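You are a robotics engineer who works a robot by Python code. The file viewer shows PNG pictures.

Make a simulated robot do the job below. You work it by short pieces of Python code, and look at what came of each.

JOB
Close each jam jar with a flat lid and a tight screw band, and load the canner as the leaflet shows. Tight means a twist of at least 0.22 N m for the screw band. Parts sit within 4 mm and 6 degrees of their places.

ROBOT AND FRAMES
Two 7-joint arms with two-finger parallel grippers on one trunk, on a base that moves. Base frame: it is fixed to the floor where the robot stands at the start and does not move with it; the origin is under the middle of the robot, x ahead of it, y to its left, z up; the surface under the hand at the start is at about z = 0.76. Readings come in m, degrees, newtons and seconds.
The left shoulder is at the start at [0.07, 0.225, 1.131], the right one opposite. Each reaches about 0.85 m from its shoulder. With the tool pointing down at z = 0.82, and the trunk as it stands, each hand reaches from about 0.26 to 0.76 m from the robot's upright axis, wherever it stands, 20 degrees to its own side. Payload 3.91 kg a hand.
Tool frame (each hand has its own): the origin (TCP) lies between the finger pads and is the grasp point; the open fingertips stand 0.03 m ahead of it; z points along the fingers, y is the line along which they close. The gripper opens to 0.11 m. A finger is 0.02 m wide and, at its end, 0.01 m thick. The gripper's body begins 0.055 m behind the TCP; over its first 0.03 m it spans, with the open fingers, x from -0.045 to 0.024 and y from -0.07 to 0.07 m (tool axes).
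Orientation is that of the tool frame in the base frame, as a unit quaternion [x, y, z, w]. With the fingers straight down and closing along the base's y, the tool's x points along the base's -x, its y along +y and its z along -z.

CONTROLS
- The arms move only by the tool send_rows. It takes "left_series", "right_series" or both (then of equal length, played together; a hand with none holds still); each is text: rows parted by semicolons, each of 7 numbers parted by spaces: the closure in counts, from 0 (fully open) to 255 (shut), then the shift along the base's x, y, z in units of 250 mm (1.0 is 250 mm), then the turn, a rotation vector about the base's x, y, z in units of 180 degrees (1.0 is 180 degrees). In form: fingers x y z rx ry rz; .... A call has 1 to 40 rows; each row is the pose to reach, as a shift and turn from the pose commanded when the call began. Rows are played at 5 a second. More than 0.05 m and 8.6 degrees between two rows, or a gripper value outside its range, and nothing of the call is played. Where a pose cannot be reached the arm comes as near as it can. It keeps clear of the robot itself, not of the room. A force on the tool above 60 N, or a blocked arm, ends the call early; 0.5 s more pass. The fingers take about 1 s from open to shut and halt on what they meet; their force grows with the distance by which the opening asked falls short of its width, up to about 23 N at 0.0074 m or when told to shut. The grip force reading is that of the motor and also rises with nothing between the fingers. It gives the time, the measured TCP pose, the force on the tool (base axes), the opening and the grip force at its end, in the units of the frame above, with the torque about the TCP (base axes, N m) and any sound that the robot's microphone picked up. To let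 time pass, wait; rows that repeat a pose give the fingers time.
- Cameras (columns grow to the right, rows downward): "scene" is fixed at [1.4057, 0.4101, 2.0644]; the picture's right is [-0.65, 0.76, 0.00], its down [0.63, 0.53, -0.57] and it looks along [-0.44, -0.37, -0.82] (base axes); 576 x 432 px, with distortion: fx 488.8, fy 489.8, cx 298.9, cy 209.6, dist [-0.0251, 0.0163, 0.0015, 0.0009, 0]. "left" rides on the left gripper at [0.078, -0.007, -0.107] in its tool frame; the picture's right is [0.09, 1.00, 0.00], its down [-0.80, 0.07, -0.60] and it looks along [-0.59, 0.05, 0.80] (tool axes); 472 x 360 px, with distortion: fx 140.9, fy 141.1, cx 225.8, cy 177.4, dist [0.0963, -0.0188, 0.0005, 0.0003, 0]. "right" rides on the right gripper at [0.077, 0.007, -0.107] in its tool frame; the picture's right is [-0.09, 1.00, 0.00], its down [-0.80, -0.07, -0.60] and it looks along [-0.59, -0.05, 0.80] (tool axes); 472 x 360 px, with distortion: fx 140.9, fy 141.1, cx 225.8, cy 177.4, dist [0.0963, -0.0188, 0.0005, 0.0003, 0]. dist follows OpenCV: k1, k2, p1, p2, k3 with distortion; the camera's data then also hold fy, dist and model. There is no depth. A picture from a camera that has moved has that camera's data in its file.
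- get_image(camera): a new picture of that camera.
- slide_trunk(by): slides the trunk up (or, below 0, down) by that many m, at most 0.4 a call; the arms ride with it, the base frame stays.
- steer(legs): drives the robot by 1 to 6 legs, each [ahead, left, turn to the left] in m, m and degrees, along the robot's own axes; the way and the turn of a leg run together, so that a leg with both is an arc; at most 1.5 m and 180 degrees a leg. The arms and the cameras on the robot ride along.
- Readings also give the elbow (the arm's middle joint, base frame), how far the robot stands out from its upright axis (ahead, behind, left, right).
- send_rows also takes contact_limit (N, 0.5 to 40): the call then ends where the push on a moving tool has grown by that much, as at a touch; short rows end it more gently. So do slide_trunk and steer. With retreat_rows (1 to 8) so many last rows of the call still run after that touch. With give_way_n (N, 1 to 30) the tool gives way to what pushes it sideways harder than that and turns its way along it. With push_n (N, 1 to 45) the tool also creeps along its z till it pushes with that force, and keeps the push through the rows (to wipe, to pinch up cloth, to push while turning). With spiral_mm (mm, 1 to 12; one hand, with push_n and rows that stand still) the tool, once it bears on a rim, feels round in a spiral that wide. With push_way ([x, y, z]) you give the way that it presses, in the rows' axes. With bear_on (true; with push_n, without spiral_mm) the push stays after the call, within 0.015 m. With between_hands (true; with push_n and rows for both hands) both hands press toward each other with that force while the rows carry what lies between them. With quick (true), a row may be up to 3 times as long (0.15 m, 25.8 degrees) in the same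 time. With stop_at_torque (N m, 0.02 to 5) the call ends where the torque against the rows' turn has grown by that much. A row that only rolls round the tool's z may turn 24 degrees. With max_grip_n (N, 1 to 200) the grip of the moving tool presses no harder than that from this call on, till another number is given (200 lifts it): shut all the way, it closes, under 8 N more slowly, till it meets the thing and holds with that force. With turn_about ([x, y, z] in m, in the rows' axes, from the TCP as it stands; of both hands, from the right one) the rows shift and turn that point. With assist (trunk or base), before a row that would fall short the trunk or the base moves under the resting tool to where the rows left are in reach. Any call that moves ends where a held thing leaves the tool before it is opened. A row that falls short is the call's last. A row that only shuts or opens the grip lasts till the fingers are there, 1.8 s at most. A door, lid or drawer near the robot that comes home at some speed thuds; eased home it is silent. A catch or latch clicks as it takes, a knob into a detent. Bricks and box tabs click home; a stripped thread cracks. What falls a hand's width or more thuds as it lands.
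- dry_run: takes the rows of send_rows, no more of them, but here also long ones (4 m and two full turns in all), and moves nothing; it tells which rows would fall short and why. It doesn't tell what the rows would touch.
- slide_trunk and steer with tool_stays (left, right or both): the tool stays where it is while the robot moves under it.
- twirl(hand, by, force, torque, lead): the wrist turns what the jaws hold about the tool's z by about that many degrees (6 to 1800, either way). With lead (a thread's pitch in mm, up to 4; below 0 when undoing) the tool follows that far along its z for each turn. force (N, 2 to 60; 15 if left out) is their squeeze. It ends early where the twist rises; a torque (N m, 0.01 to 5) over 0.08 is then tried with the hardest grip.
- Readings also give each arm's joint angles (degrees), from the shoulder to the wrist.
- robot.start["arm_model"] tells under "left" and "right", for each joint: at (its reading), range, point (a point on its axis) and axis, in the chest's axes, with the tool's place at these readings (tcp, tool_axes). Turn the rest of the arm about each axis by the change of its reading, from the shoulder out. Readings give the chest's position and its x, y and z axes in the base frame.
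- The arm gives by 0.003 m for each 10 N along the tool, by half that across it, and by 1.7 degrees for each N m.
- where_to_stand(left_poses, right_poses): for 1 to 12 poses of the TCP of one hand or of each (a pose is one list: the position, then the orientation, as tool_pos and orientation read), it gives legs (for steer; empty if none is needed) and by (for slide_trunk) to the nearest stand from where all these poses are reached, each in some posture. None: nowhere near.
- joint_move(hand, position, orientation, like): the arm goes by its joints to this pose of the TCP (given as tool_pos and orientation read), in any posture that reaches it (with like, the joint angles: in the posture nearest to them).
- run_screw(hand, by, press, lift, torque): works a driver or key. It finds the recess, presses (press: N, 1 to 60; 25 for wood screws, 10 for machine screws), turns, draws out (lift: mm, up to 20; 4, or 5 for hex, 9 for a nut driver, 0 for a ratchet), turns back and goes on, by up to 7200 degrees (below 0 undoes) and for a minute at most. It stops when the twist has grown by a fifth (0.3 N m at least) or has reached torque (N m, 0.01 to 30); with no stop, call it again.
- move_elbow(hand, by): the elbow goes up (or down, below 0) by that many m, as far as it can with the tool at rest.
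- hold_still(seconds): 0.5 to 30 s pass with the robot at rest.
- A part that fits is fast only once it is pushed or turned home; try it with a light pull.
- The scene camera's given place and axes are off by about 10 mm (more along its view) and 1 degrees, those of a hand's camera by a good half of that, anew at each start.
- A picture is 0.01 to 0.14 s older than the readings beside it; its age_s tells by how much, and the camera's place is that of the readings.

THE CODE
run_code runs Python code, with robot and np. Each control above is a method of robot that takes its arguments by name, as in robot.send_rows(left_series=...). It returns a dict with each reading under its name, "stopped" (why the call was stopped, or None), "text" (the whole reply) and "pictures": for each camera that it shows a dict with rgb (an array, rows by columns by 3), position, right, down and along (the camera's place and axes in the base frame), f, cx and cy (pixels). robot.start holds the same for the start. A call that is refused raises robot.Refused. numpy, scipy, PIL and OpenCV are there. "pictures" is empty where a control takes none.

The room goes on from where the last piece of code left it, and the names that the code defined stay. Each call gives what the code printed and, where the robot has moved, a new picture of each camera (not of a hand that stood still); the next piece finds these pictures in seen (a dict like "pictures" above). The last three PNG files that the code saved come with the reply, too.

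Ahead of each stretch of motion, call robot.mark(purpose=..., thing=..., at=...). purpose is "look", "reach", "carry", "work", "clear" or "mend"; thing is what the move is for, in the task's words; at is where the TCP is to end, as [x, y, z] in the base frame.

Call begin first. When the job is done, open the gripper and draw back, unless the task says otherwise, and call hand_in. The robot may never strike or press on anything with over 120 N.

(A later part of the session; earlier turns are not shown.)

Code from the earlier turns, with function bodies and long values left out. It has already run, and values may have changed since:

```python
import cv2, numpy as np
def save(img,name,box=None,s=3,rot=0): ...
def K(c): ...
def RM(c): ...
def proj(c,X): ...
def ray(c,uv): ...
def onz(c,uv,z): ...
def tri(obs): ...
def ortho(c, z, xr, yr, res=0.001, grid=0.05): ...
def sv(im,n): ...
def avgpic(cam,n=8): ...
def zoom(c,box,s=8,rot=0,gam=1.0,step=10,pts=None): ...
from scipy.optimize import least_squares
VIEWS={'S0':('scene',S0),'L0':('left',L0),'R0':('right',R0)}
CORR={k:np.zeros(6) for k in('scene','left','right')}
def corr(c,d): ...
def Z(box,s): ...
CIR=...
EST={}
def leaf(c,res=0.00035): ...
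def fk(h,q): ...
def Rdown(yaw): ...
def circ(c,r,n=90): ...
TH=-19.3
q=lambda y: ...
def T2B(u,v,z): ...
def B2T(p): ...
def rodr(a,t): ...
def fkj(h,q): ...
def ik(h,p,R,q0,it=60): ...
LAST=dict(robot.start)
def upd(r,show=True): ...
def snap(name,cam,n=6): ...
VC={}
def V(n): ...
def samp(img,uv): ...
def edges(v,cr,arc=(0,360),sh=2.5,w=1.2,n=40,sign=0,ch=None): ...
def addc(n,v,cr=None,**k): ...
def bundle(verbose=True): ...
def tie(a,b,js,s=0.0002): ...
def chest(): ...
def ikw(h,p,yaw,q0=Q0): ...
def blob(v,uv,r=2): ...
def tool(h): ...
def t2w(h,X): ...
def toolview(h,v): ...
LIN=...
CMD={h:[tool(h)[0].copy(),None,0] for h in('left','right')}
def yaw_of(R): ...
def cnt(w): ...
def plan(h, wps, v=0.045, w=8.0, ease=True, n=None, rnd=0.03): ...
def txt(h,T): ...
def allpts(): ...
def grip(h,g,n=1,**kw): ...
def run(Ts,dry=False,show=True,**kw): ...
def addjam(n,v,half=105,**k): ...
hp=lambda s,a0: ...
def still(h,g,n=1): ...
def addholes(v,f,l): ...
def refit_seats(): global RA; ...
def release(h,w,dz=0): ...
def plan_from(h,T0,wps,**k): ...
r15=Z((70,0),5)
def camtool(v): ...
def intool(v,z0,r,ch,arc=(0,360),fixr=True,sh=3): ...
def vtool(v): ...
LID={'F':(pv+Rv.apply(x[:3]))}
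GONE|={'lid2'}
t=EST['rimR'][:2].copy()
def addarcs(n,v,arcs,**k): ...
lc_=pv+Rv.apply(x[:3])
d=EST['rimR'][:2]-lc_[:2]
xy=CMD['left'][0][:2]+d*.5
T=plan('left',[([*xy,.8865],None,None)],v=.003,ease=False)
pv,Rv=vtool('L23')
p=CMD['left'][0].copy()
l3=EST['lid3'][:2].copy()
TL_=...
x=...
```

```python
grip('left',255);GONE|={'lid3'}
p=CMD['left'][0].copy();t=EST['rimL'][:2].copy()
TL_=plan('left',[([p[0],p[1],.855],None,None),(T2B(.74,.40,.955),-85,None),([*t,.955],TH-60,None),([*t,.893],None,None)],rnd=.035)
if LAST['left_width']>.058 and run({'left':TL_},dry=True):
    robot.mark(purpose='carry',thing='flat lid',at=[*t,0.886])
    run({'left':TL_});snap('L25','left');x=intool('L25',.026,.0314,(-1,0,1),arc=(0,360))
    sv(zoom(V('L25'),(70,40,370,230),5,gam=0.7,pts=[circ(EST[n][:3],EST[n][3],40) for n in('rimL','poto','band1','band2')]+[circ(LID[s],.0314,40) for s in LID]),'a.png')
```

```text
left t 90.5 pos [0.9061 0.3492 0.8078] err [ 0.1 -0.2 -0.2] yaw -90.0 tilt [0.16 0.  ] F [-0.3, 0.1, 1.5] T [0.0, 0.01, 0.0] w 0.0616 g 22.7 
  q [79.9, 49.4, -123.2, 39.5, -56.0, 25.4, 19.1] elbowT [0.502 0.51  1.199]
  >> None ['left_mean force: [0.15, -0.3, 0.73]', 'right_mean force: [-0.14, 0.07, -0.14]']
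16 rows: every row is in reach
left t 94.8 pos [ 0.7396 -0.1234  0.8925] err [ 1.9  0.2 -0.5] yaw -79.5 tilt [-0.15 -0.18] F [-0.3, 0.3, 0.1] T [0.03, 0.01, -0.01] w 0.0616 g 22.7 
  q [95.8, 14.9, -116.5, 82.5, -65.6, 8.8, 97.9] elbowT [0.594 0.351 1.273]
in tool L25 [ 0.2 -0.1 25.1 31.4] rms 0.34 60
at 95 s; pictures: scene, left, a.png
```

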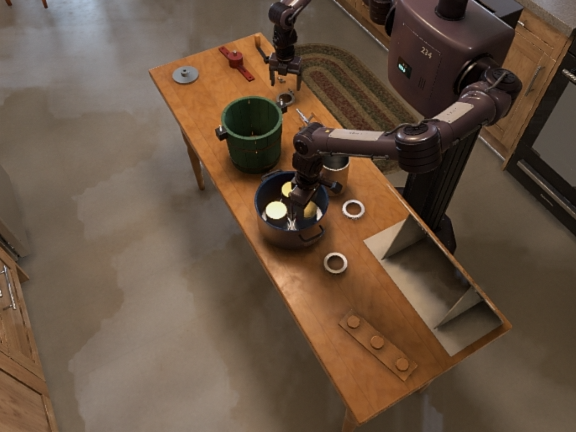

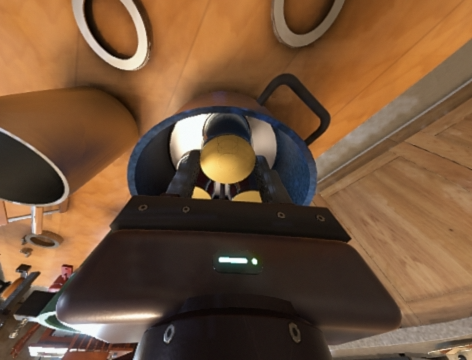

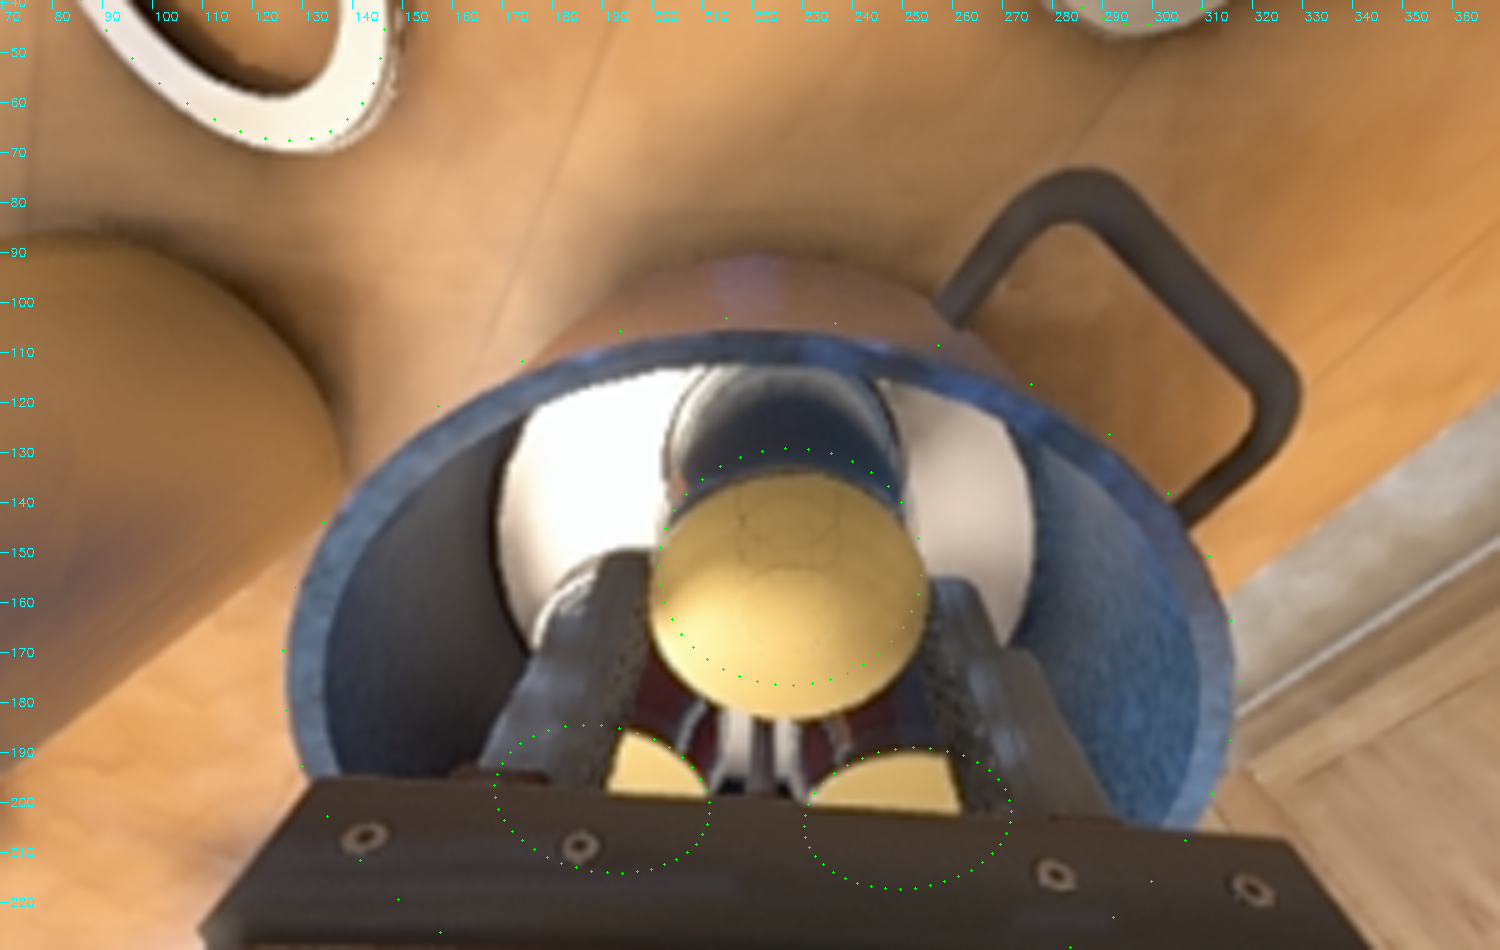

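```python
def cerr(c,E,uv):
    Xx=onz(c,uv,E[2]);q=Xx[:,:2]-E[:2];q=q/np.linalg.norm(q,axis=1,keepdims=True);Y=np.c_[E[:2]+q*E[3],Xx[:,2]]
    p0=proj(c,Y);tt=proj(c,Y+1e-4*np.c_[-q[:,1],q[:,0],0*q[:,0]])-p0;tt/=np.linalg.norm(tt,axis=1,keepdims=True)+1e-12
    return (uv-p0)[:,0]*tt[:,1]-(uv-p0)[:,1]*tt[:,0]
def locate(v):
    ob=[(n,uv) for n in CIR for w,uv in CIR[n][1] if w==v];h,c0=VIEWS[v]
    f=lambda d:np.concatenate([d/np.array([.001]*3+[.0025]*3)]+[cerr(corr(c0,CORR[h]+d),EST[n],uv)/.3*min(1,np.sqrt(10/len(uv))) for n,uv in ob])
    s=least_squares(f,np.zeros(6),loss='soft_l1',x_scale=.001);VC[v]=s.x
    print(v,np.round(s.x[:3]*1000,1),np.round(np.degrees(s.x[3:]),2),{n:round(float(np.sqrt(np.mean(cerr(V(v),EST[n],uv)**2))),2) for n,uv in ob},'tcp',np.round(vtool(v)[0],4))
for it in range(2):
    addc('poto','L25',arc=(15,185),ch=(1,0,-1),sh=3 if it==0 else .5,w=1.5)
    for b in('band1','band2'): addc(b,'L25',ch=(0,0,-1),sh=3);addc(b+'i','L25',ch=(0,0,1),sh=3)
    locate('L25')
pv,Rv=vtool('L25');lc_=pv+Rv.apply(x[:3]);d=EST['rimL'][:2]-lc_[:2];print(lc_,d)
bundle(['rimF','rimR','rimL','poto','lidF','band1','band2','band3'])
pv,Rv=vtool('L25');x=intool('L25',.026,.0312,(-1,0,1));lc_=pv+Rv.apply(x[:3]);d2=EST['rimL'][:2]-lc_[:2];print(lc_,d2)
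```

```text
L25 [ 0.2 -1.5 -0.6] [ 0.04 -0.04  0.02] {'band1': 0.21, 'band1i': 0.16, 'band2': 0.33, 'band2i': 0.2, 'poto': 0.23} tcp [ 0.7374 -0.1229  0.8927]
L25 [ 0.2 -1.5 -0.6] [ 0.04 -0.04  0.02] {'band1': 0.23, 'band1i': 0.16, 'band2': 0.32, 'band2i': 0.21, 'poto': 0.25} tcp [ 0.7374 -0.123   0.8927]
[ 0.73707907 -0.12278524  0.86753348] [ 0.00058989 -0.00076884]
scene [ 0.6 -7.3 10.7] [ 0.1   0.08 -0.25] sd [1.8 1.8 1.3] [0.07 0.07 0.05]
left [-1.8 -0.3 -8. ] [-0.66  0.17 -0.13] sd [0.3 0.4 0.6] [0.05 0.05 0.05]
right [  5.5  -1.  -14.3] [-0.05 -0.52  1.08] sd [0.3 0.4 0.6] [0.05 0.04 0.04]
band1 [ 0.5851 -0.0501  0.7733  0.0353] sd [0.3 0.2 0.6 0.1] {'S0': 0.16, 'L0': 0.2, 'L1': 0.27, 'L2': 0.23, 'R5': 0.17, 'R6': 0.16, 'R7': 0.28, 'R11': 0.14, 'R12': 0.43, 'L25': 0.22}
band3 [ 0.3386 -0.5594  0.7734  0.0354] sd [0.4 0.4 0.7 0.1] {'S0': 0.41, 'R0': 0.09, 'R1': 0.19, 'R2': 0.35, 'R3': 0.18, 'R16': 0.22}
band2 [0.7797 0.0271 0.7733 0.0351] sd [0.3 0.3 0.6 0.1] {'S0': 0.17, 'L2': 0.31, 'R2': 0.48, 'L4': 0.14, 'R5': 0.24, 'L5': 0.13, 'L7': 0.18, 'L8': 0.14, 'L11': 0.2, 'R12': 0.85, 'L16': 0.13, 'L25': 0.21}
poto [ 0.7455 -0.1757  0.8775  0.1116] sd [0.2 0.2 0.6 0.1] {'L2': 0.25, 'R2': 0.23, 'S0': 0.28, 'L0': 0.2, 'L4': 0.17, 'R5': 0.17, 'L5': 0.29, 'R6': 0.23, 'L7': 0.19, 'L9': 0.21, 'R11': 0.19, 'R15': 0.17, 'R14': 0.31, 'L17': 0.41, 'L22': 0.23, 'L25': 0.26}
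rimF [ 0.795  -0.1943  0.8546  0.0311] sd [0.3 0.3 0.5 0.1] {'R14': 1.02, 'S12': 0.58, 'R15': 1.68}
rimR [ 0.704  -0.2098  0.8547  0.0314] sd [0.3 0.3 0.5 0.1] {'R14': 1.16, 'S12': 0.33, 'R15': 1.19, 'L17': 0.37}
rimL [ 0.7376 -0.1236  0.8548  0.0314] sd [0.3 0.3 0.5 0.1] {'L17': 0.9, 'S16': 0.18, 'L22': 0.99}
lidF [ 0.7945 -0.1943  0.858   0.0313] sd [0.4 0.4 1.3 0.2] {'L22': 0.18, 'L20': 0.14}
in tool L25 [ 0.9 -0.2 24.1 31.2] rms 0.34 60
[ 0.73678726 -0.12244105  0.86864072] [ 0.00076549 -0.00115597]
at 95 s; pictures: none, as the robot has not moved
```

```python
print({n:np.round(EST[n],4) for n in('lb','tc','rh1','rack0','rack','gF3')},B2T(EST['ha']),B2T(EST['hb']),B2T(EST['band2']),B2T(EST['band1']),B2T(EST['canister']),B2T(EST['lt']))
xy=CMD['left'][0][:2]+d
T=plan('left',[([*xy,.8865],None,None)],v=.003,ease=False)
run({'left':np.vstack([T,T[-1],np.r_[T[-1,:4],cnt(.067)]])})
snap('L26','left');x=intool('L26',.030,.0313,(-1,0,1));pv,Rv=vtool('L26');LID['L']=pv+Rv.apply(x[:3]);print(LID)
sv(zoom(V('L26'),(150,80,310,210),6,gam=0.7),'a.png')
p=CMD['left'][0].copy();b2=EST['band2'][:2].copy()
TL_=plan('left',[([p[0],p[1],.945],None,None),([*b2,.945],TH-85,cnt(.086)),([*b2,.84],None,None)],rnd=.03)
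if np.hypot(*x[:2])<.002 and run({'left':TL_},dry=True):
    robot.mark(purpose='reach',thing='screw band',at=[*b2,0.792])
    run({'left':TL_});snap('L27','left');snap('S27','scene');x=intool('L27',.067,.0352,(0,0,-1))
    sv(zoom(V('L27'),(120,80,340,210),6,gam=0.7),'b.png')
    sv(zoom(V('S27'),(245,160,400,290),8,gam=0.7,pts=[circ([*EST[n][:2],.857],.0313,20) for n in('rimF','rimR','rimL')]),'c.png')
```

```text
{'lb': array([0.6578, 0.0411, 0.7621]), 'tc': array([ 0.5604, -1.1132,  0.7573]), 'rh1': array([ 0.3327, -0.7543,  0.7657]), 'rack0': array([ 0.5266, -0.7192,  0.7616,  0.0992]), 'rack': array([ 0.7451, -0.1754,  0.7664,  0.0992]), 'gF3': array([ 0.7735, -0.1971,  0.7667])} [0.72814336 0.21646338 0.85958115] [0.79491655 0.21546979 0.85758753] [0.72695641 0.2832887  0.77328202] [0.56881109 0.14611511 0.77327   ] [0.5708804  0.0217639  0.89392265] [0.56560711 0.25702906 1.02362691]
left t 96.3 pos [ 0.7391 -0.123   0.8871] err [0.8 1.3 0.6] yaw -79.5 tilt [-0.23 -0.1 ] F [-0.6, 0.1, 0.5] T [-0.03, -0.02, 0.0] w 0.0666 g 0.0 
  q [95.0, 14.4, -116.8, 81.4, -65.2, 8.6, 97.5] elbowT [0.592 0.351 1.267]
  >> None ['left_mean force: [-0.17, -0.04, 0.09]', 'right_mean force: [0.1, 0.1, -0.17]']
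in tool L26 [ 0.1 -0.1 28.5 31.3] rms 0.3 60
{'F': array([ 0.79521987, -0.19366124,  0.85702978]), 'R': array([ 0.70486953, -0.2100904 ,  0.85763527]), 'L': array([ 0.73809493, -0.12436283,  0.85782664])}
9 rows: every row is in reach
left t 98.6 pos [0.7812 0.0258 0.84  ] err [ 1.5 -1.3  0. ] yaw -104.2 tilt [-0.25 -0.05] F [-0.1, -0.6, -0.6] T [-0.01, -0.03, -0.02] w 0.0862 g 0.0 
  q [94.8, 35.3, -125.9, 88.7, -56.9, 4.8, 58.4] elbowT [0.553 0.456 1.258]
in tool L27 [ 0.8  0.3 66.6 35.2] rms 0.16 60
at 99 s; pictures: scene, left, a.png, b.png, c.png
```

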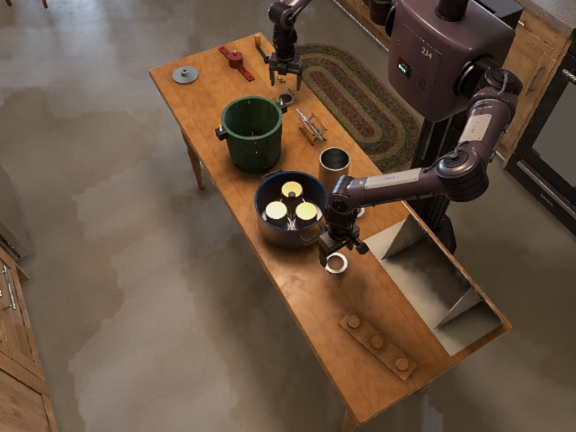

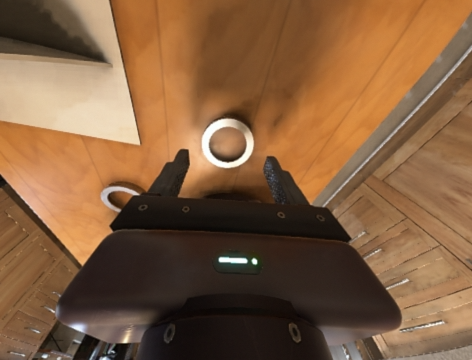

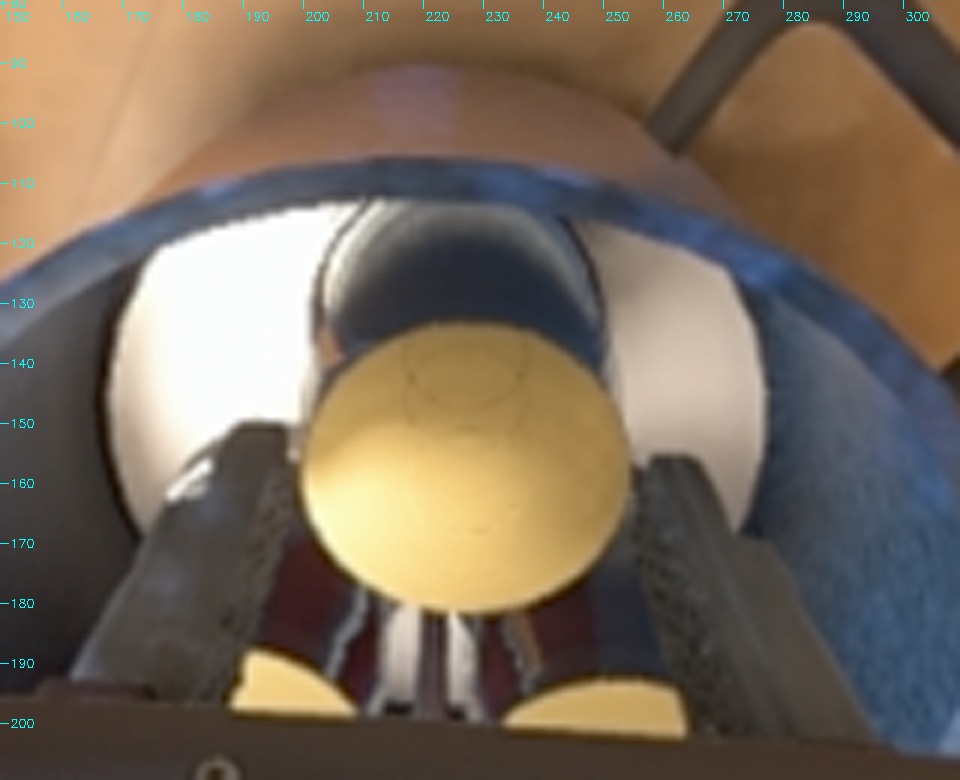

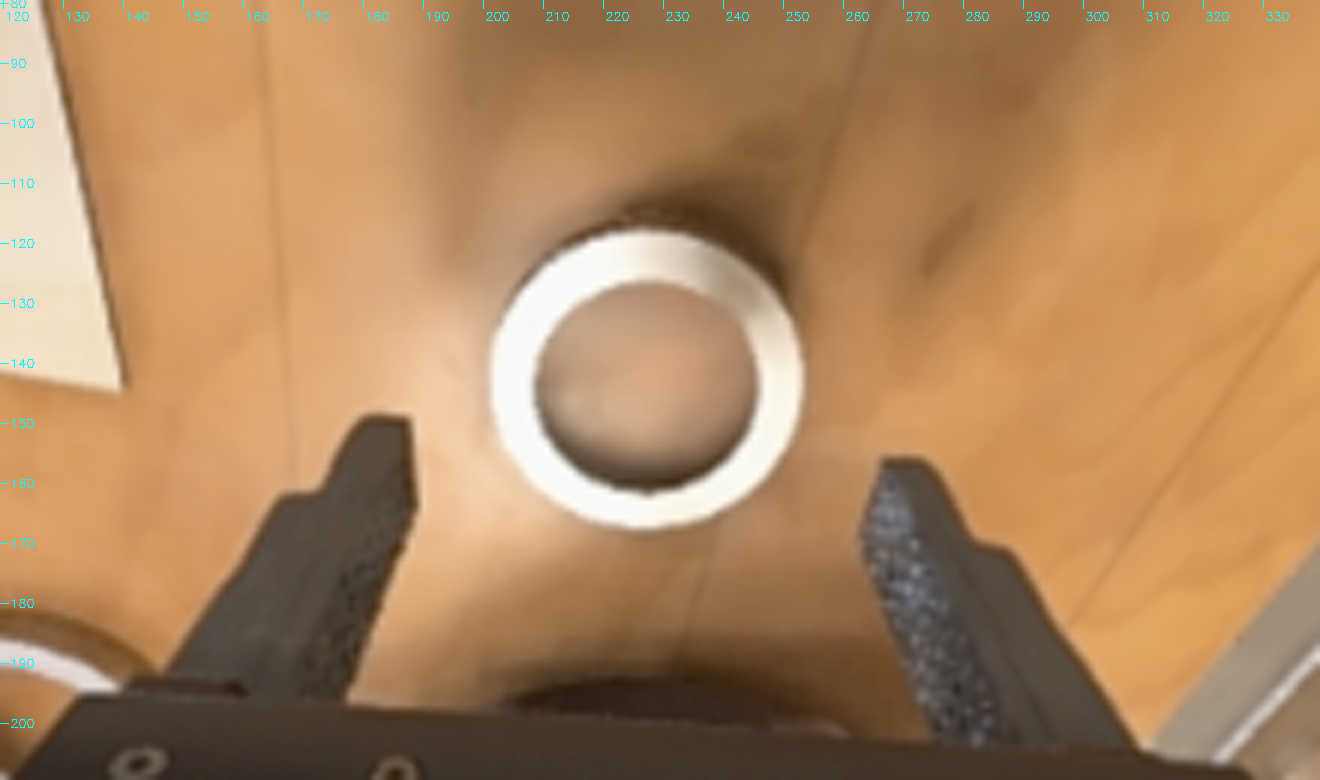

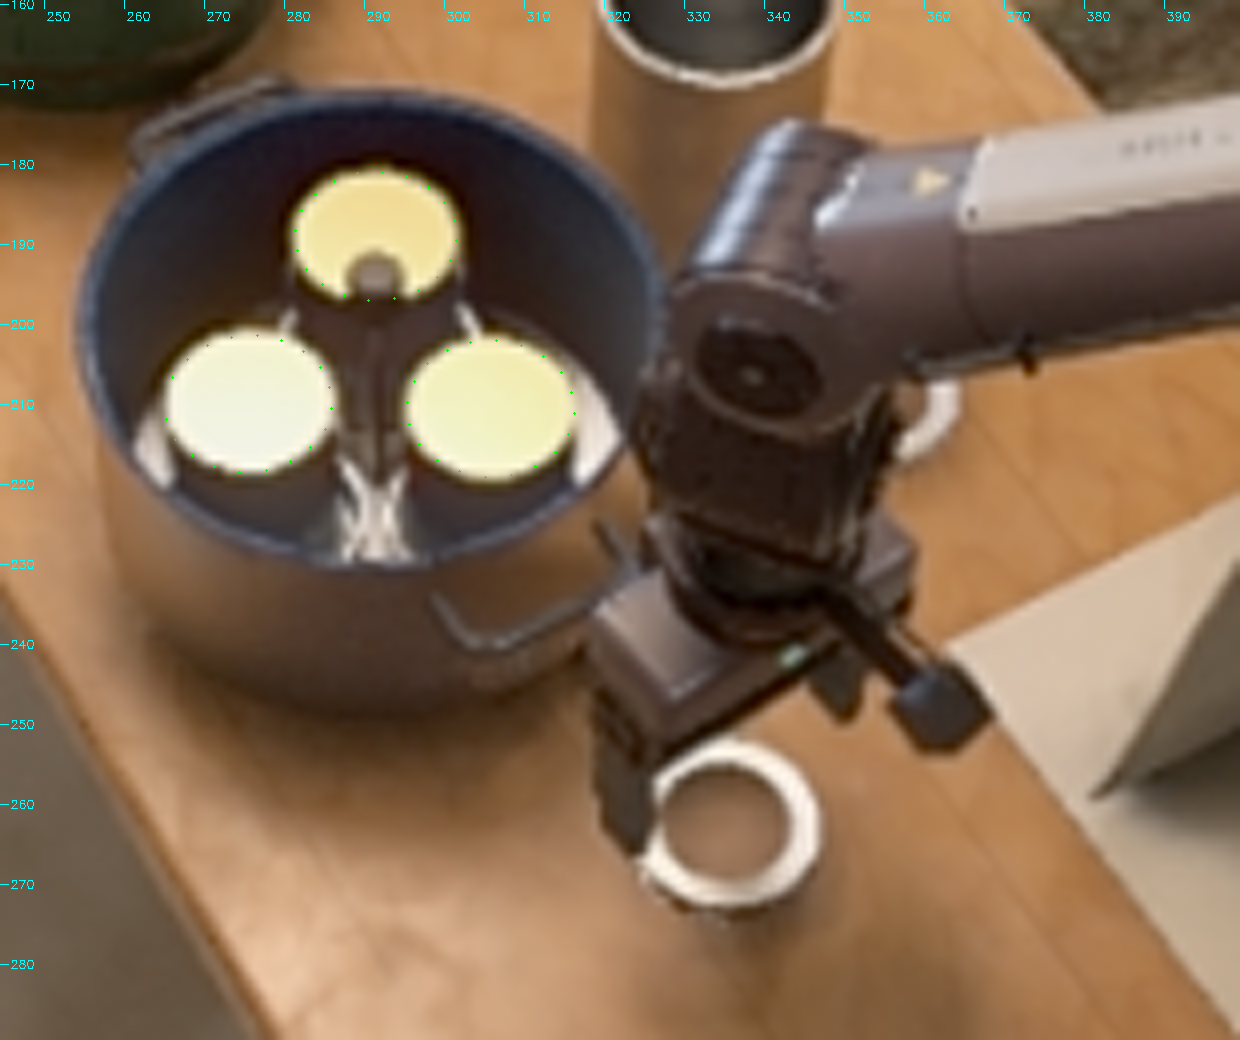

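```python
xy=CMD['left'][0][:2]+tool('left')[1].apply([x[0],x[1],0])[:2]*.7
T=plan('left',[([*xy,.7935],None,None)],v=.025)
run({'left':np.vstack([T,np.r_[T[-1,:4],255]])});snap('L28','left');x=intool('L28',.02,.0352,(0,0,-1));GONE|={'band2','band2i'}
p=CMD['left'][0].copy();t=(EST['rimL'][:2]+LID['L'][:2])/2
TL_=plan('left',[([p[0],p[1],.95],None,None),([*t,.95],TH-25,None),([*t,.90],TH-20,None)],rnd=.03)
if LAST['left_width']>.066 and run({'left':TL_},dry=True):
    robot.mark(purpose='carry',thing='screw band',at=[*t,0.882])
    run({'left':TL_});snap('L29','left');x=intool('L29',.02,.0352,(0,0,-1))
    sv(zoom(V('L29'),(70,20,370,220),5,gam=0.7,pts=[circ(EST[n][:3],EST[n][3],40) for n in('poto','band1')]+[circ(LID[s],.0314,40) for s in LID]),'a.png')
```

```text
left t 100.9 pos [0.7813 0.028  0.7926] err [ 1.2  0.4 -0.9] yaw -104.2 tilt [-0.18 -0.14] F [-0.3, -1.0, 0.0] T [0.0, 0.01, -0.02] w 0.0682 g 22.8 
  q [88.6, 32.9, -126.5, 82.8, -52.7, 3.2, 56.4] elbowT [0.557 0.442 1.229]
in tool L28 [-0.9 -0.1 19.5 35.2] rms 0.17 45
14 rows: every row is in reach
left t 104.2 pos [ 0.7389 -0.1237  0.8998] err [ 1.1  0.3 -0.2] yaw -39.4 tilt [ 0.22 -0.08] F [0.0, 1.0, -0.2] T [0.01, -0.02, -0.01] w 0.0682 g 23.1 
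  q [93.8, 16.1, -112.0, 82.3, -69.3, 6.1, 136.5] elbowT [0.591 0.36  1.261]
in tool L29 [-1.2 -0.  19.8 35.2] rms 0.29 45
at 104 s; pictures: scene, left, a.png
```

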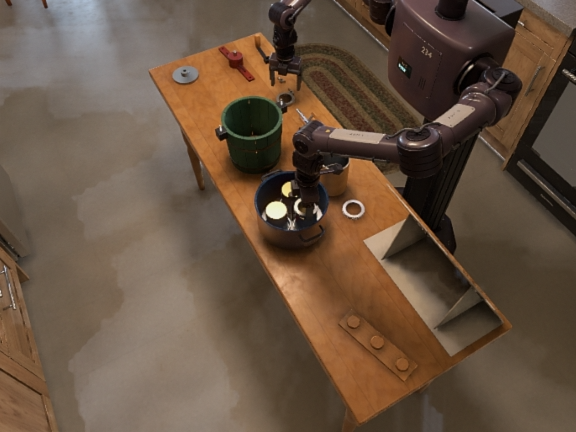

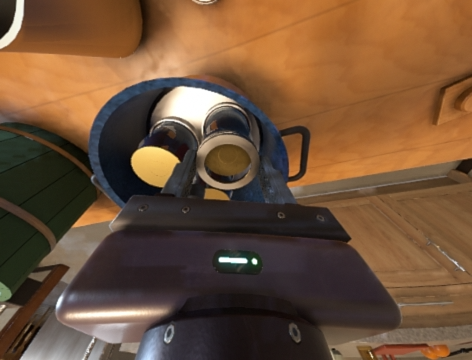

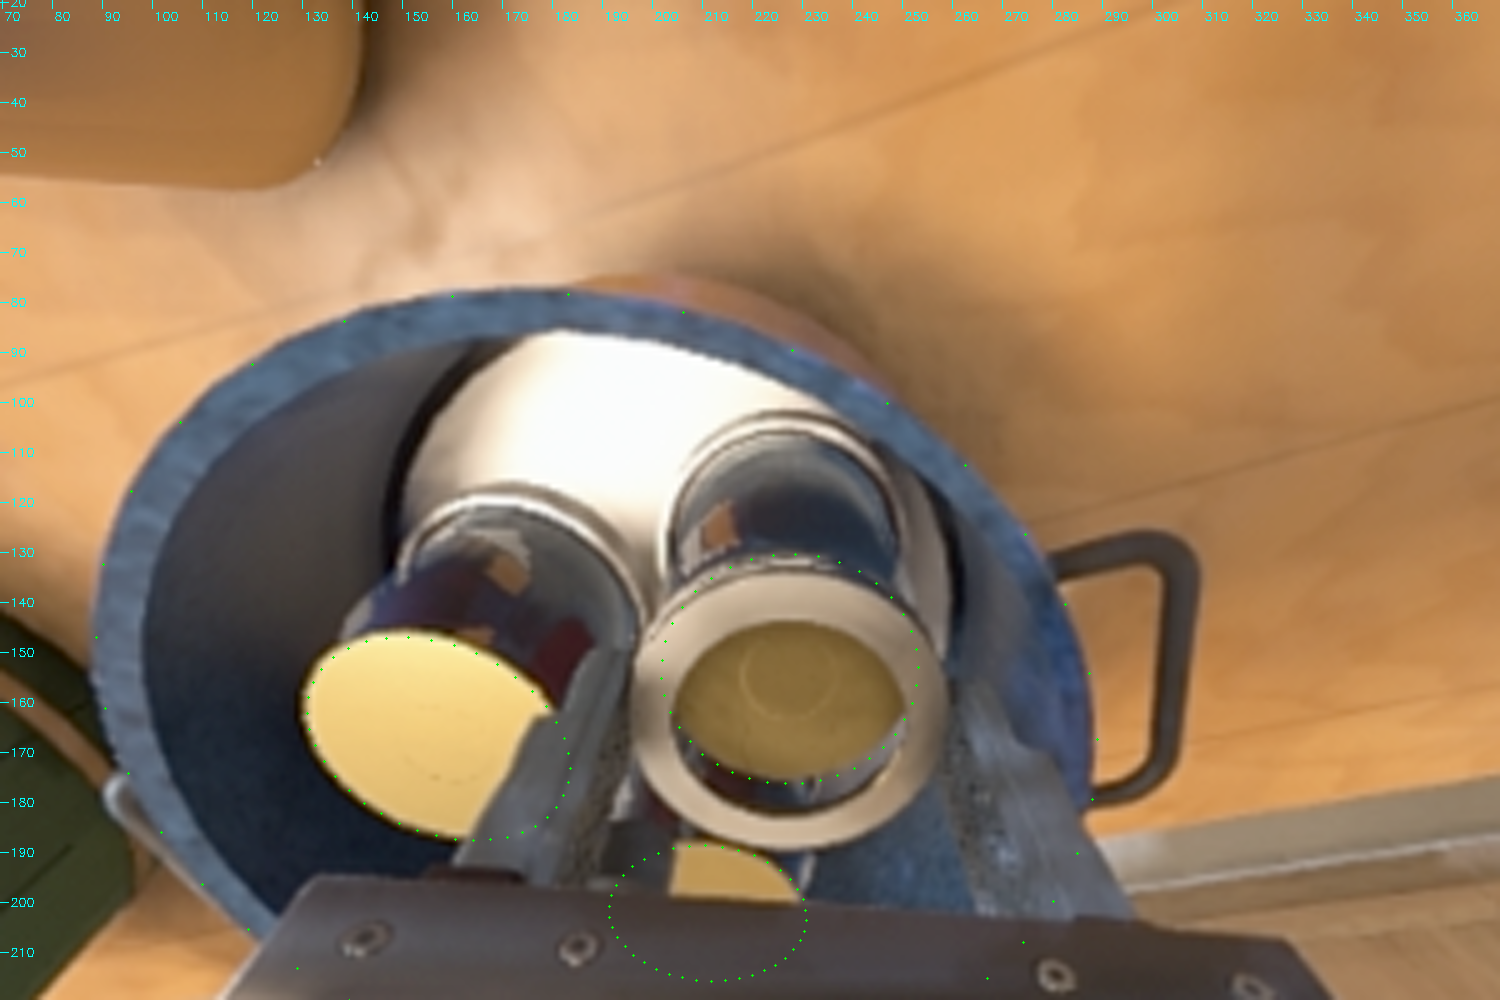

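```python
for s in 'RL':
    EST['lid'+s]=np.r_[LID[s],.0313];tie('lid'+s,'lidF',(2,3))
addc('lidR','L23',arc=(80,350),ch=(-1,-1,0),sh=1.5);addc('lidF','L23',ch=(-1,0,1),sh=3,w=2);addc('lidL','L26',ch=(-1,0,1),sh=1.5)
addarcs('poto','L23',[(100,185),(255,340)],ch=(1,0,-1),sh=2.5,w=1.5);addc('poto','L26',arc=(15,185),ch=(1,0,-1),sh=3,w=1.5);addarcs('poto','L20',[(35,130),(200,300)],ch=(1,0,-1),sh=2,w=1.5)
addc('poto','L29',arc=(45,240),ch=(1,0,-1),sh=2,w=1.5);addc('lidR','L29',arc=(110,310),ch=(-1,-1,0),sh=2);addc('lidL','L29',arc=(-90,10),ch=(-1,0,1),sh=2)
for s in 'FL': addc('lid'+s,'S27',ch=(-1,-1,0),sh=.5)
bundle(['rimF','rimR','rimL','poto','lidF','lidR','lidL'])
locate('L29')
def bandin(v):
    a=intool(v,.02,.0352,(0,0,-1));b=intool(v,a[2],.025,(0,0,1),fixr=False);return (a[:3]+b[:3])/2
x=bandin('L29');x28=bandin('L28')
pv,Rv=vtool('L29');bc=pv+Rv.apply(x);print(bc,EST['lidL'][:2]-bc[:2],EST['rimL'][:2]-bc[:2])
```

```text
scene [ 0.4 -7.7 10.7] [ 0.08  0.09 -0.25] sd [1.8 1.7 1.3] [0.06 0.07 0.05]
left [-1.9 -0.3 -8.1] [-0.66  0.18 -0.12] sd [0.2 0.4 0.5] [0.05 0.04 0.04]
right [  5.5  -1.1 -14.3] [-0.06 -0.52  1.08] sd [0.3 0.4 0.6] [0.05 0.04 0.04]
poto [ 0.7454 -0.1757  0.8775  0.1116] sd [0.2 0.2 0.6 0.1] {'L2': 0.25, 'R2': 0.23, 'S0': 0.27, 'L0': 0.2, 'L4': 0.17, 'R5': 0.17, 'L5': 0.3, 'R6': 0.23, 'L7': 0.18, 'L9': 0.21, 'R11': 0.19, 'R15': 0.17, 'R14': 0.31, 'L17': 0.41, 'L22': 0.21, 'L25': 0.26, 'L23': 0.21, 'L26': 0.23, 'L20': 0.39, 'L29': 0.28}
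rimF [ 0.7949 -0.1944  0.8546  0.0311] sd [0.3 0.3 0.5 0.1] {'R14': 1.02, 'S12': 0.58, 'R15': 1.69}
rimR [ 0.7039 -0.2099  0.8547  0.0314] sd [0.2 0.2 0.5 0.1] {'R14': 1.16, 'S12': 0.33, 'R15': 1.19, 'L17': 0.37}
rimL [ 0.7374 -0.1237  0.8548  0.0314] sd [0.2 0.2 0.5 0.1] {'L17': 0.91, 'S16': 0.19, 'L22': 1.0}
lidF [ 0.7944 -0.1944  0.8577  0.0313] sd [0.2 0.2 0.6 0.1] {'L22': 0.19, 'L20': 0.14, 'L23': 0.21, 'S27': 0.27}
lidR [ 0.7046 -0.2096  0.8577  0.0314] sd [0.3 0.3 0.6 0.1] {'L23': 0.11, 'L29': 0.14}
lidL [ 0.7377 -0.1241  0.8576  0.0313] sd [0.3 0.3 0.7 0.1] {'L26': 0.28, 'L29': 0.12, 'S27': 0.22}
L29 [-0.1  0.8  0. ] [0.01 0.14 0.11] {'poto': 0.25, 'lidR': 0.13, 'lidL': 0.11} tcp [ 0.7374 -0.1241  0.9001]
in tool L29 [-1.2 -0.  19.8 35.2] rms 0.29 45
in tool L29 [-0.8 -0.2 19.8 25.6] rms 0.35 56
in tool L28 [-0.9 -0.1 19.5 35.2] rms 0.17 45
in tool L28 [-0.6 -0.  19.5 25.6] rms 0.14 40
[ 0.73817133 -0.12489051  0.88032491] [-0.00048617  0.000822  ] [-0.00074374  0.00119215]
at 104 s; pictures: none, as the robot has not moved
```

```python
xy=CMD['left'][0][:2]+np.array([-.0006,.001])
r=run({'left':plan('left',[([*xy,.896],None,None),([*xy,.876],None,None)],v=.0025,ease=False,rnd=.002)},contact_limit=4)
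snap('L30','left');x=bandin('L30')
def locpot(v,arcs):
    for it in range(2): addarcs('poto',v,arcs,ch=(1,0,-1),sh=3 if it==0 else .5,w=1.5);locate(v)
    return vtool(v)
pv,Rv=locpot('L30',[(45,240)]);print(pv+Rv.apply(x))
sv(zoom(V('L30'),(150,80,310,210),7,gam=0.7),'a.png')
```

```text
left t 106.4 pos [ 0.7374 -0.1234  0.884 ] err [ 0.2 -0.4  8. ] yaw -39.4 tilt [ 0.07 -0.15] F [-1.2, 0.6, -1.0] T [-0.06, 0.1, -0.02] w 0.0682 g 23.5 
  q [91.9, 15.7, -112.6, 81.0, -68.1, 5.0, 135.8] elbowT [0.591 0.357 1.252]
  >> stopped in row 9 (left hand): the force on the tool changed by as much as was asked; the commanded pose now lies on the row's line, as far along as the tool got ["stopped in row 9 (left hand): the force on the tool changed by as much as was asked; the commanded pose now lies on the row's line, as far along as the tool got"]
in tool L30 [-1.2 -0.1 19.8 35.2] rms 0.28 45
in tool L30 [-1.1 -0.1 19.8 25.8] rms 0.24 60
L30 [0.3 0.3 0.1] [-0.    0.15  0.06] {'poto': 0.21} tcp [ 0.7364 -0.1238  0.8839]
L30 [0.2 0.3 0.1] [0.01 0.17 0.07] {'poto': 0.27} tcp [ 0.7364 -0.1238  0.8839]
[ 0.73719125 -0.12465971  0.86409835]
at 106 s; pictures: scene, left, a.png
```

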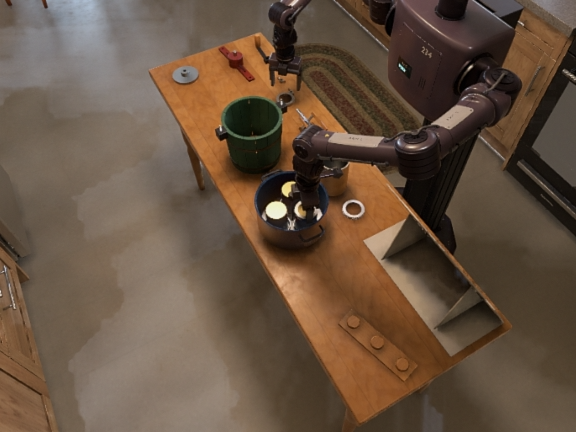

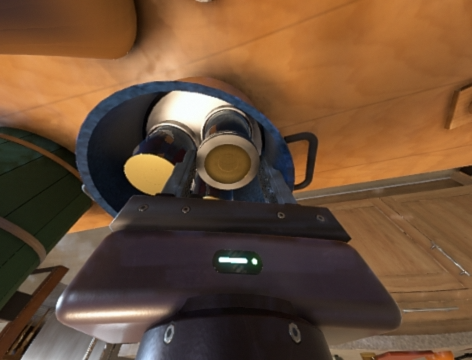

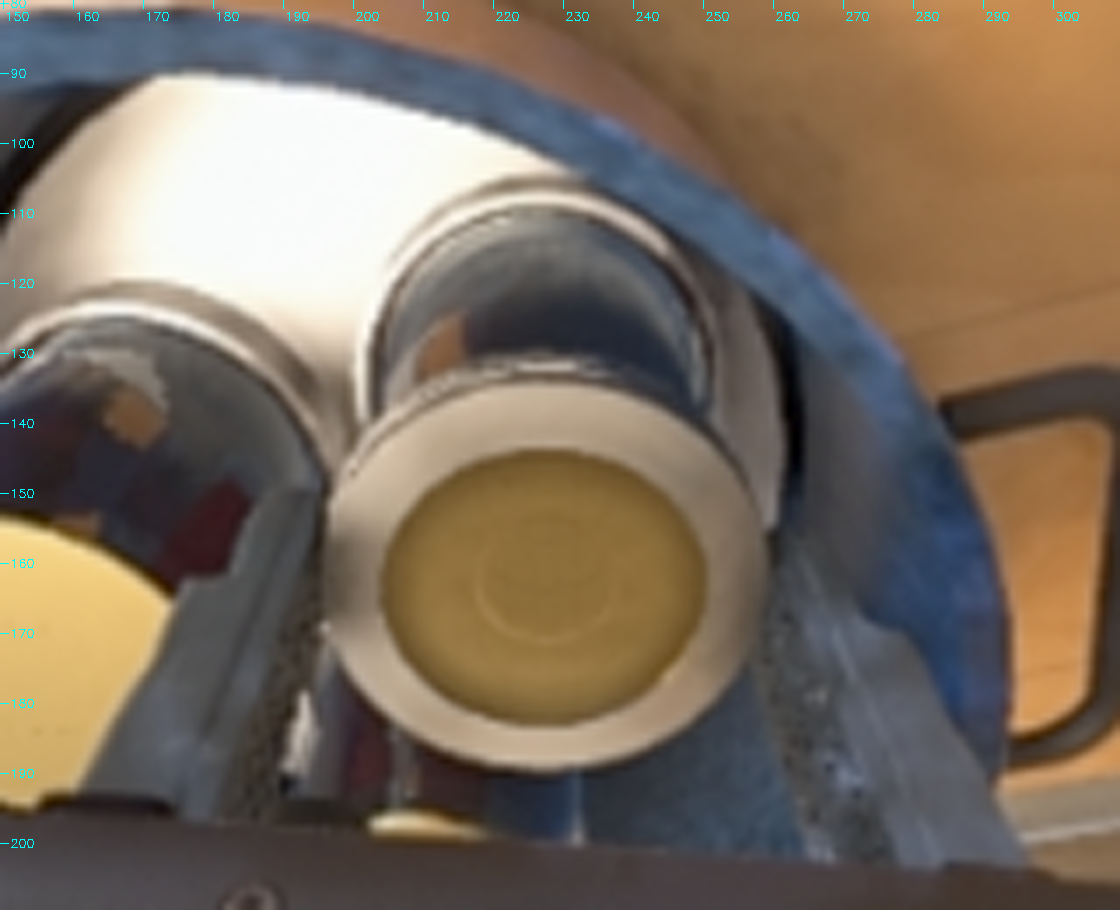

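```python
def stroke_rows(h,y1,off=(0,0),step=8.4,g=255,dz=0,hold=0):
    p,y0,_=CMD[h];n=int(np.ceil(abs(y1-y0)/step));o=np.array([off[0],off[1],0]);c=p+Rdown(y0).apply(o)
    T=[np.r_[c-Rdown(y).apply(o)+[0,0,dz*(i+1)/n],y,g] for i,y in enumerate(np.linspace(y0,y1,n+1)[1:])]
    return np.array(T+[T[-1]]*hold)
robot.mark(purpose='work',thing='screw band',at=[*EST['rimL'][:2],0.880])
r=run({'left':stroke_rows('left',TH-103,off=(-.001,0))},push_n=5,stop_at_torque=0.3)
print(r['text'])
snap('L31','left');x=bandin('L31');pv,Rv=locpot('L31',[(-40,140)]);print(pv+Rv.apply(x))
sv(zoom(V('L31'),(130,60,370,210),6,gam=0.7),'a.png')
```

```text
left t 108.9 pos [ 0.7396 -0.1251  0.8828] err [ 0.9 -1.9 -1.2] yaw -122.3 tilt [-0.27  0.25] F [-0.5, -0.4, 4.0] T [-0.01, 0.04, 0.04] w 0.0682 g 22.9 
  q [99.4, 11.6, -124.7, 82.5, -58.5, 13.3, 58.8] elbowT [0.594 0.339 1.287]
time: 108.9
left_tool_pos: [0.7396, -0.1251, 0.8828]
left_orientation: [0.876, 0.483, -0.001, -0.003]
left_wrist_force: [-0.5, -0.4, 4.0]
left_ft_torque: [-0.01, 0.04, 0.04]
left_width: 0.0682
left_gripper_force: 22.9
left_joint angles: [99.4, 11.6, -124.7, 82.5, -58.5, 13.3, 58.8]
left_elbow: [0.6727, 0.124, 1.2867]
right_tool_pos: [0.3378, -0.5576, 0.8596]
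right_orientation: [-0.224, 0.975, -0.001, -0.002]
right_wrist_force: [-0.6, 0.2, 0.7]
right_ft_torque: [0.01, -0.03, -0.01]
right_width: 0.0885
right_gripper_force: 0.0
right_joint angles: [79.8, 103.3, -107.5, 112.8, -63.7, -8.5, 52.2]
right_elbow: [0.0857, -0.5089, 1.253]
left joints allow a turn about the tool's z of: [240.0, -130.0]
trunk travel left (down, up): [-0.746, 0.194]
robot x, y, heading: [0.2382, -0.0121, -19.4]
stands out: [0.571, 0.265, 0.343, 0.583]
chest position: [0.2408, -0.0161, 1.2498]
chest axes: [[0.9445, -0.3284, -0.003], [0.3284, 0.9445, 0.0021], [0.0022, -0.003, 1.0]]
in tool L31 [-1.1 -0.1 19.4 35.2] rms 0.29 38
in tool L31 [-0.  -0.  19.4 26.7] rms 0.34 39
L31 [ 0.3 -0.5 -1. ] [0.07 0.07 0.02] {'poto': 0.32} tcp [ 0.738  -0.1242  0.8826]
L31 [ 0.3 -0.5 -1.1] [0.07 0.05 0.01] {'poto': 0.33} tcp [ 0.738  -0.1242  0.8827]
[ 0.73754309 -0.1245248   0.86326696]
at 109 s; pictures: scene, left, a.png
```

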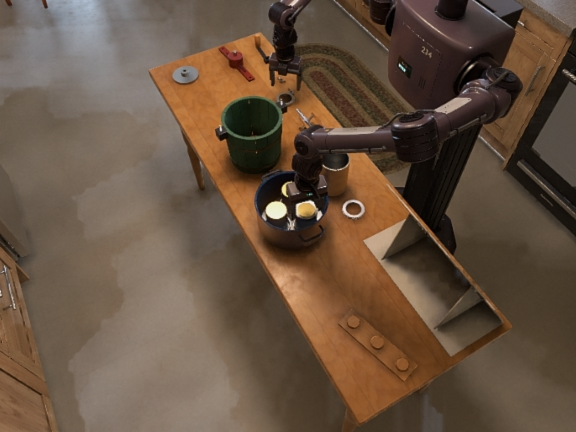

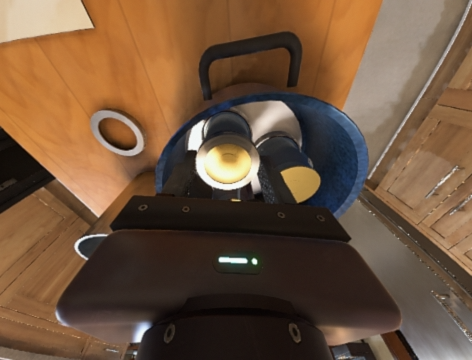

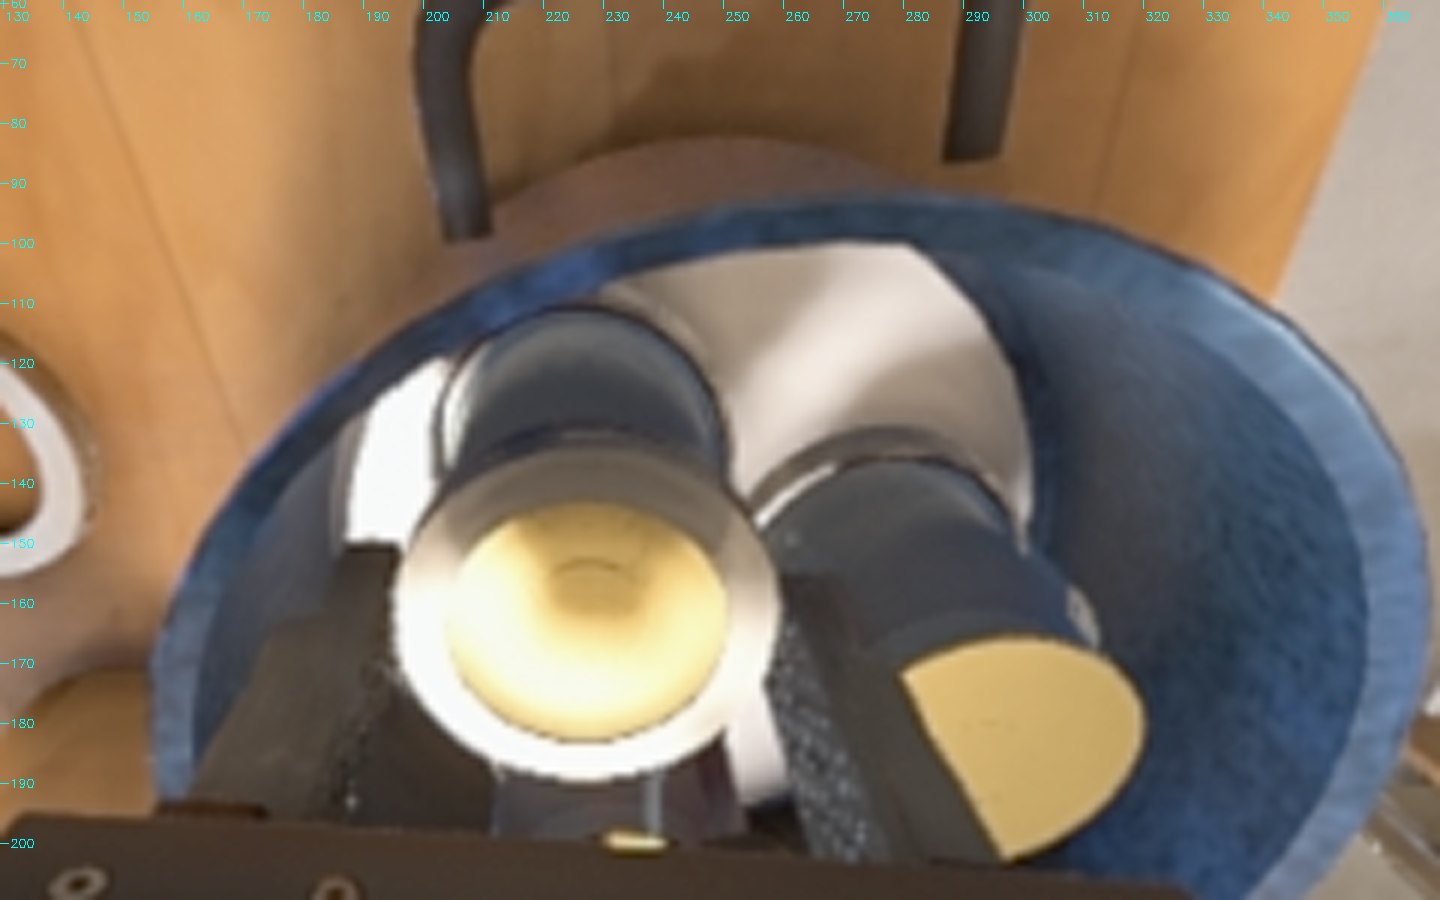

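```python
def regrip(h,y1,shift=(0,0,0),w=.078):
    p,y0,_=CMD[h];g=cnt(w);sh=np.array(shift,float);T=[np.r_[p,y0,g]]
    if np.abs(sh).max()>0: y0=y0+8;T.append(np.r_[p+sh,y0,g])
    n=int(np.ceil(abs(y1-y0)/22))
    T+=[np.r_[p+sh,y,g] for y in np.linspace(y0,y1,n+1)[1:]];T.append(np.r_[p+sh,y1,255])
    return run({h:np.array(T)},show=False)
def stroke(h,y1,push,step=14,tq=.3,hold=0):
    r=run({h:stroke_rows(h,y1,step=step,hold=hold)},push_n=push,stop_at_torque=tq,show=False)
    print('t',r['time'],'pos',r[h+'_tool_pos'],'yaw %.1f'%CMD[h][1],'F',r[h+'_wrist_force'],'T',r[h+'_ft_torque'],'w',r[h+'_width'],'q7',r[h+'_joint angles'][6]);return r
def chk(v,h,arcs):
    snap(v,h);x=intool(v,.02,.0352,(0,0,-1));pv,Rv=locpot(v,arcs);c=pv+Rv.apply(x[:3]);print('  band at',np.round(c,4));return x,c
sh=Rdown(CMD['left'][1]).apply([-.001,0,0])
regrip('left',TH-19,sh);stroke('left',TH-103,8);x,c=chk('L32','left',[(-40,140)])
if not LAST['stopped'] and LAST['left_ft_torque'][2]<.12:
    regrip('left',TH-19);stroke('left',TH-103,8);x,c=chk('L33','left',[(-40,140)])
```

```text
t 113.9 pos [0.7387, -0.1246, 0.8806] yaw -122.0 F [-0.8, -1.3, 6.0] T [-0.05, -0.03, 0.01] w 0.0692 q7 56.7
in tool L32 [-0.4 -0.1 17.9 35.2] rms 0.23 36
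L32 [-0.9  0.3 -1. ] [0.02 0.   0.04] {'poto': 0.29} tcp [ 0.7375 -0.1245  0.8799]
L32 [-1.   0.3 -1. ] [0.02 0.01 0.04] {'poto': 0.3} tcp [ 0.7374 -0.1245  0.8799]
  band at [ 0.7371 -0.1248  0.862 ]
t 118.8 pos [0.7388, -0.1246, 0.8771] yaw -122.8 F [-1.1, 0.3, 8.3] T [0.06, 0.01, 0.03] w 0.0694 q7 55.1
in tool L33 [-0.2 -0.1 14.3 35.2] rms 0.17 37
L33 [-0.1  0.3  0.1] [0.02 0.02 0.03] {'poto': 0.32} tcp [ 0.7376 -0.1245  0.8757]
L33 [-0.1  0.3  0.1] [0.02 0.02 0.03] {'poto': 0.32} tcp [ 0.7376 -0.1245  0.8757]
  band at [ 0.7373 -0.1246  0.8614]
at 119 s; pictures: scene, left
```

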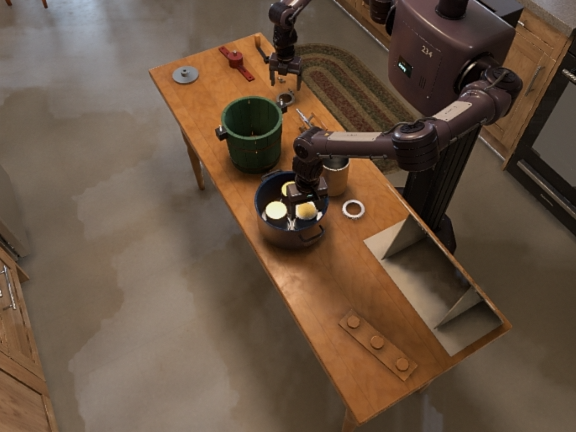

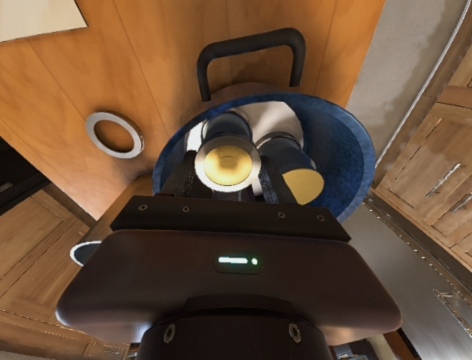

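```python
def regrip(h,y1,shift=(0,0,0),w=.078,unload=0.):
    p,y0,_=CMD[h];g=cnt(w);sh=np.array(shift,float);T=[]
    if unload: p=p+[0,0,unload];T.append(np.r_[p,y0,255])
    T.append(np.r_[p,y0,g])
    if np.abs(sh).max()>0: y0=y0+8;T.append(np.r_[p+sh,y0,g])
    n=int(np.ceil(abs(y1-y0)/22))
    T+=[np.r_[p+sh,y,g] for y in np.linspace(y0,y1,n+1)[1:]];T.append(np.r_[p+sh,y1,255])
    r=run({h:np.array(T)},show=False);print('regrip',r[h+'_tool_pos'],r[h+'_width'],r[h+'_wrist_force'],r[h+'_ft_torque']);return r
regrip('left',TH-19,(0,0,.005),unload=.0024);stroke('left',TH-103,10);x,c=chk('L34','left',[(-40,140)])
sv(zoom(V('L34'),(150,80,310,210),7,gam=0.7),'a.png')
```

```text
regrip [0.7374, -0.1224, 0.8798] 0.0687 [-0.7, 1.0, 2.9] [0.03, 0.0, -0.04]
t 123.8 pos [0.7386, -0.1229, 0.8799] yaw -122.0 F [0.2, 0.5, 8.7] T [-0.01, 0.07, 0.02] w 0.0687 q7 56.0
in tool L34 [-0.9 -0.  18.7 35.2] rms 0.26 37
L34 [ 0.  -0.1  0.6] [0.03 0.02 0.02] {'poto': 0.33} tcp [ 0.738  -0.1241  0.8786]
L34 [ 0.  -0.1  0.6] [0.03 0.01 0.01] {'poto': 0.33} tcp [ 0.738  -0.1242  0.8786]
  band at [ 0.7374 -0.1248  0.8599]
at 124 s; pictures: scene, left, a.png
```

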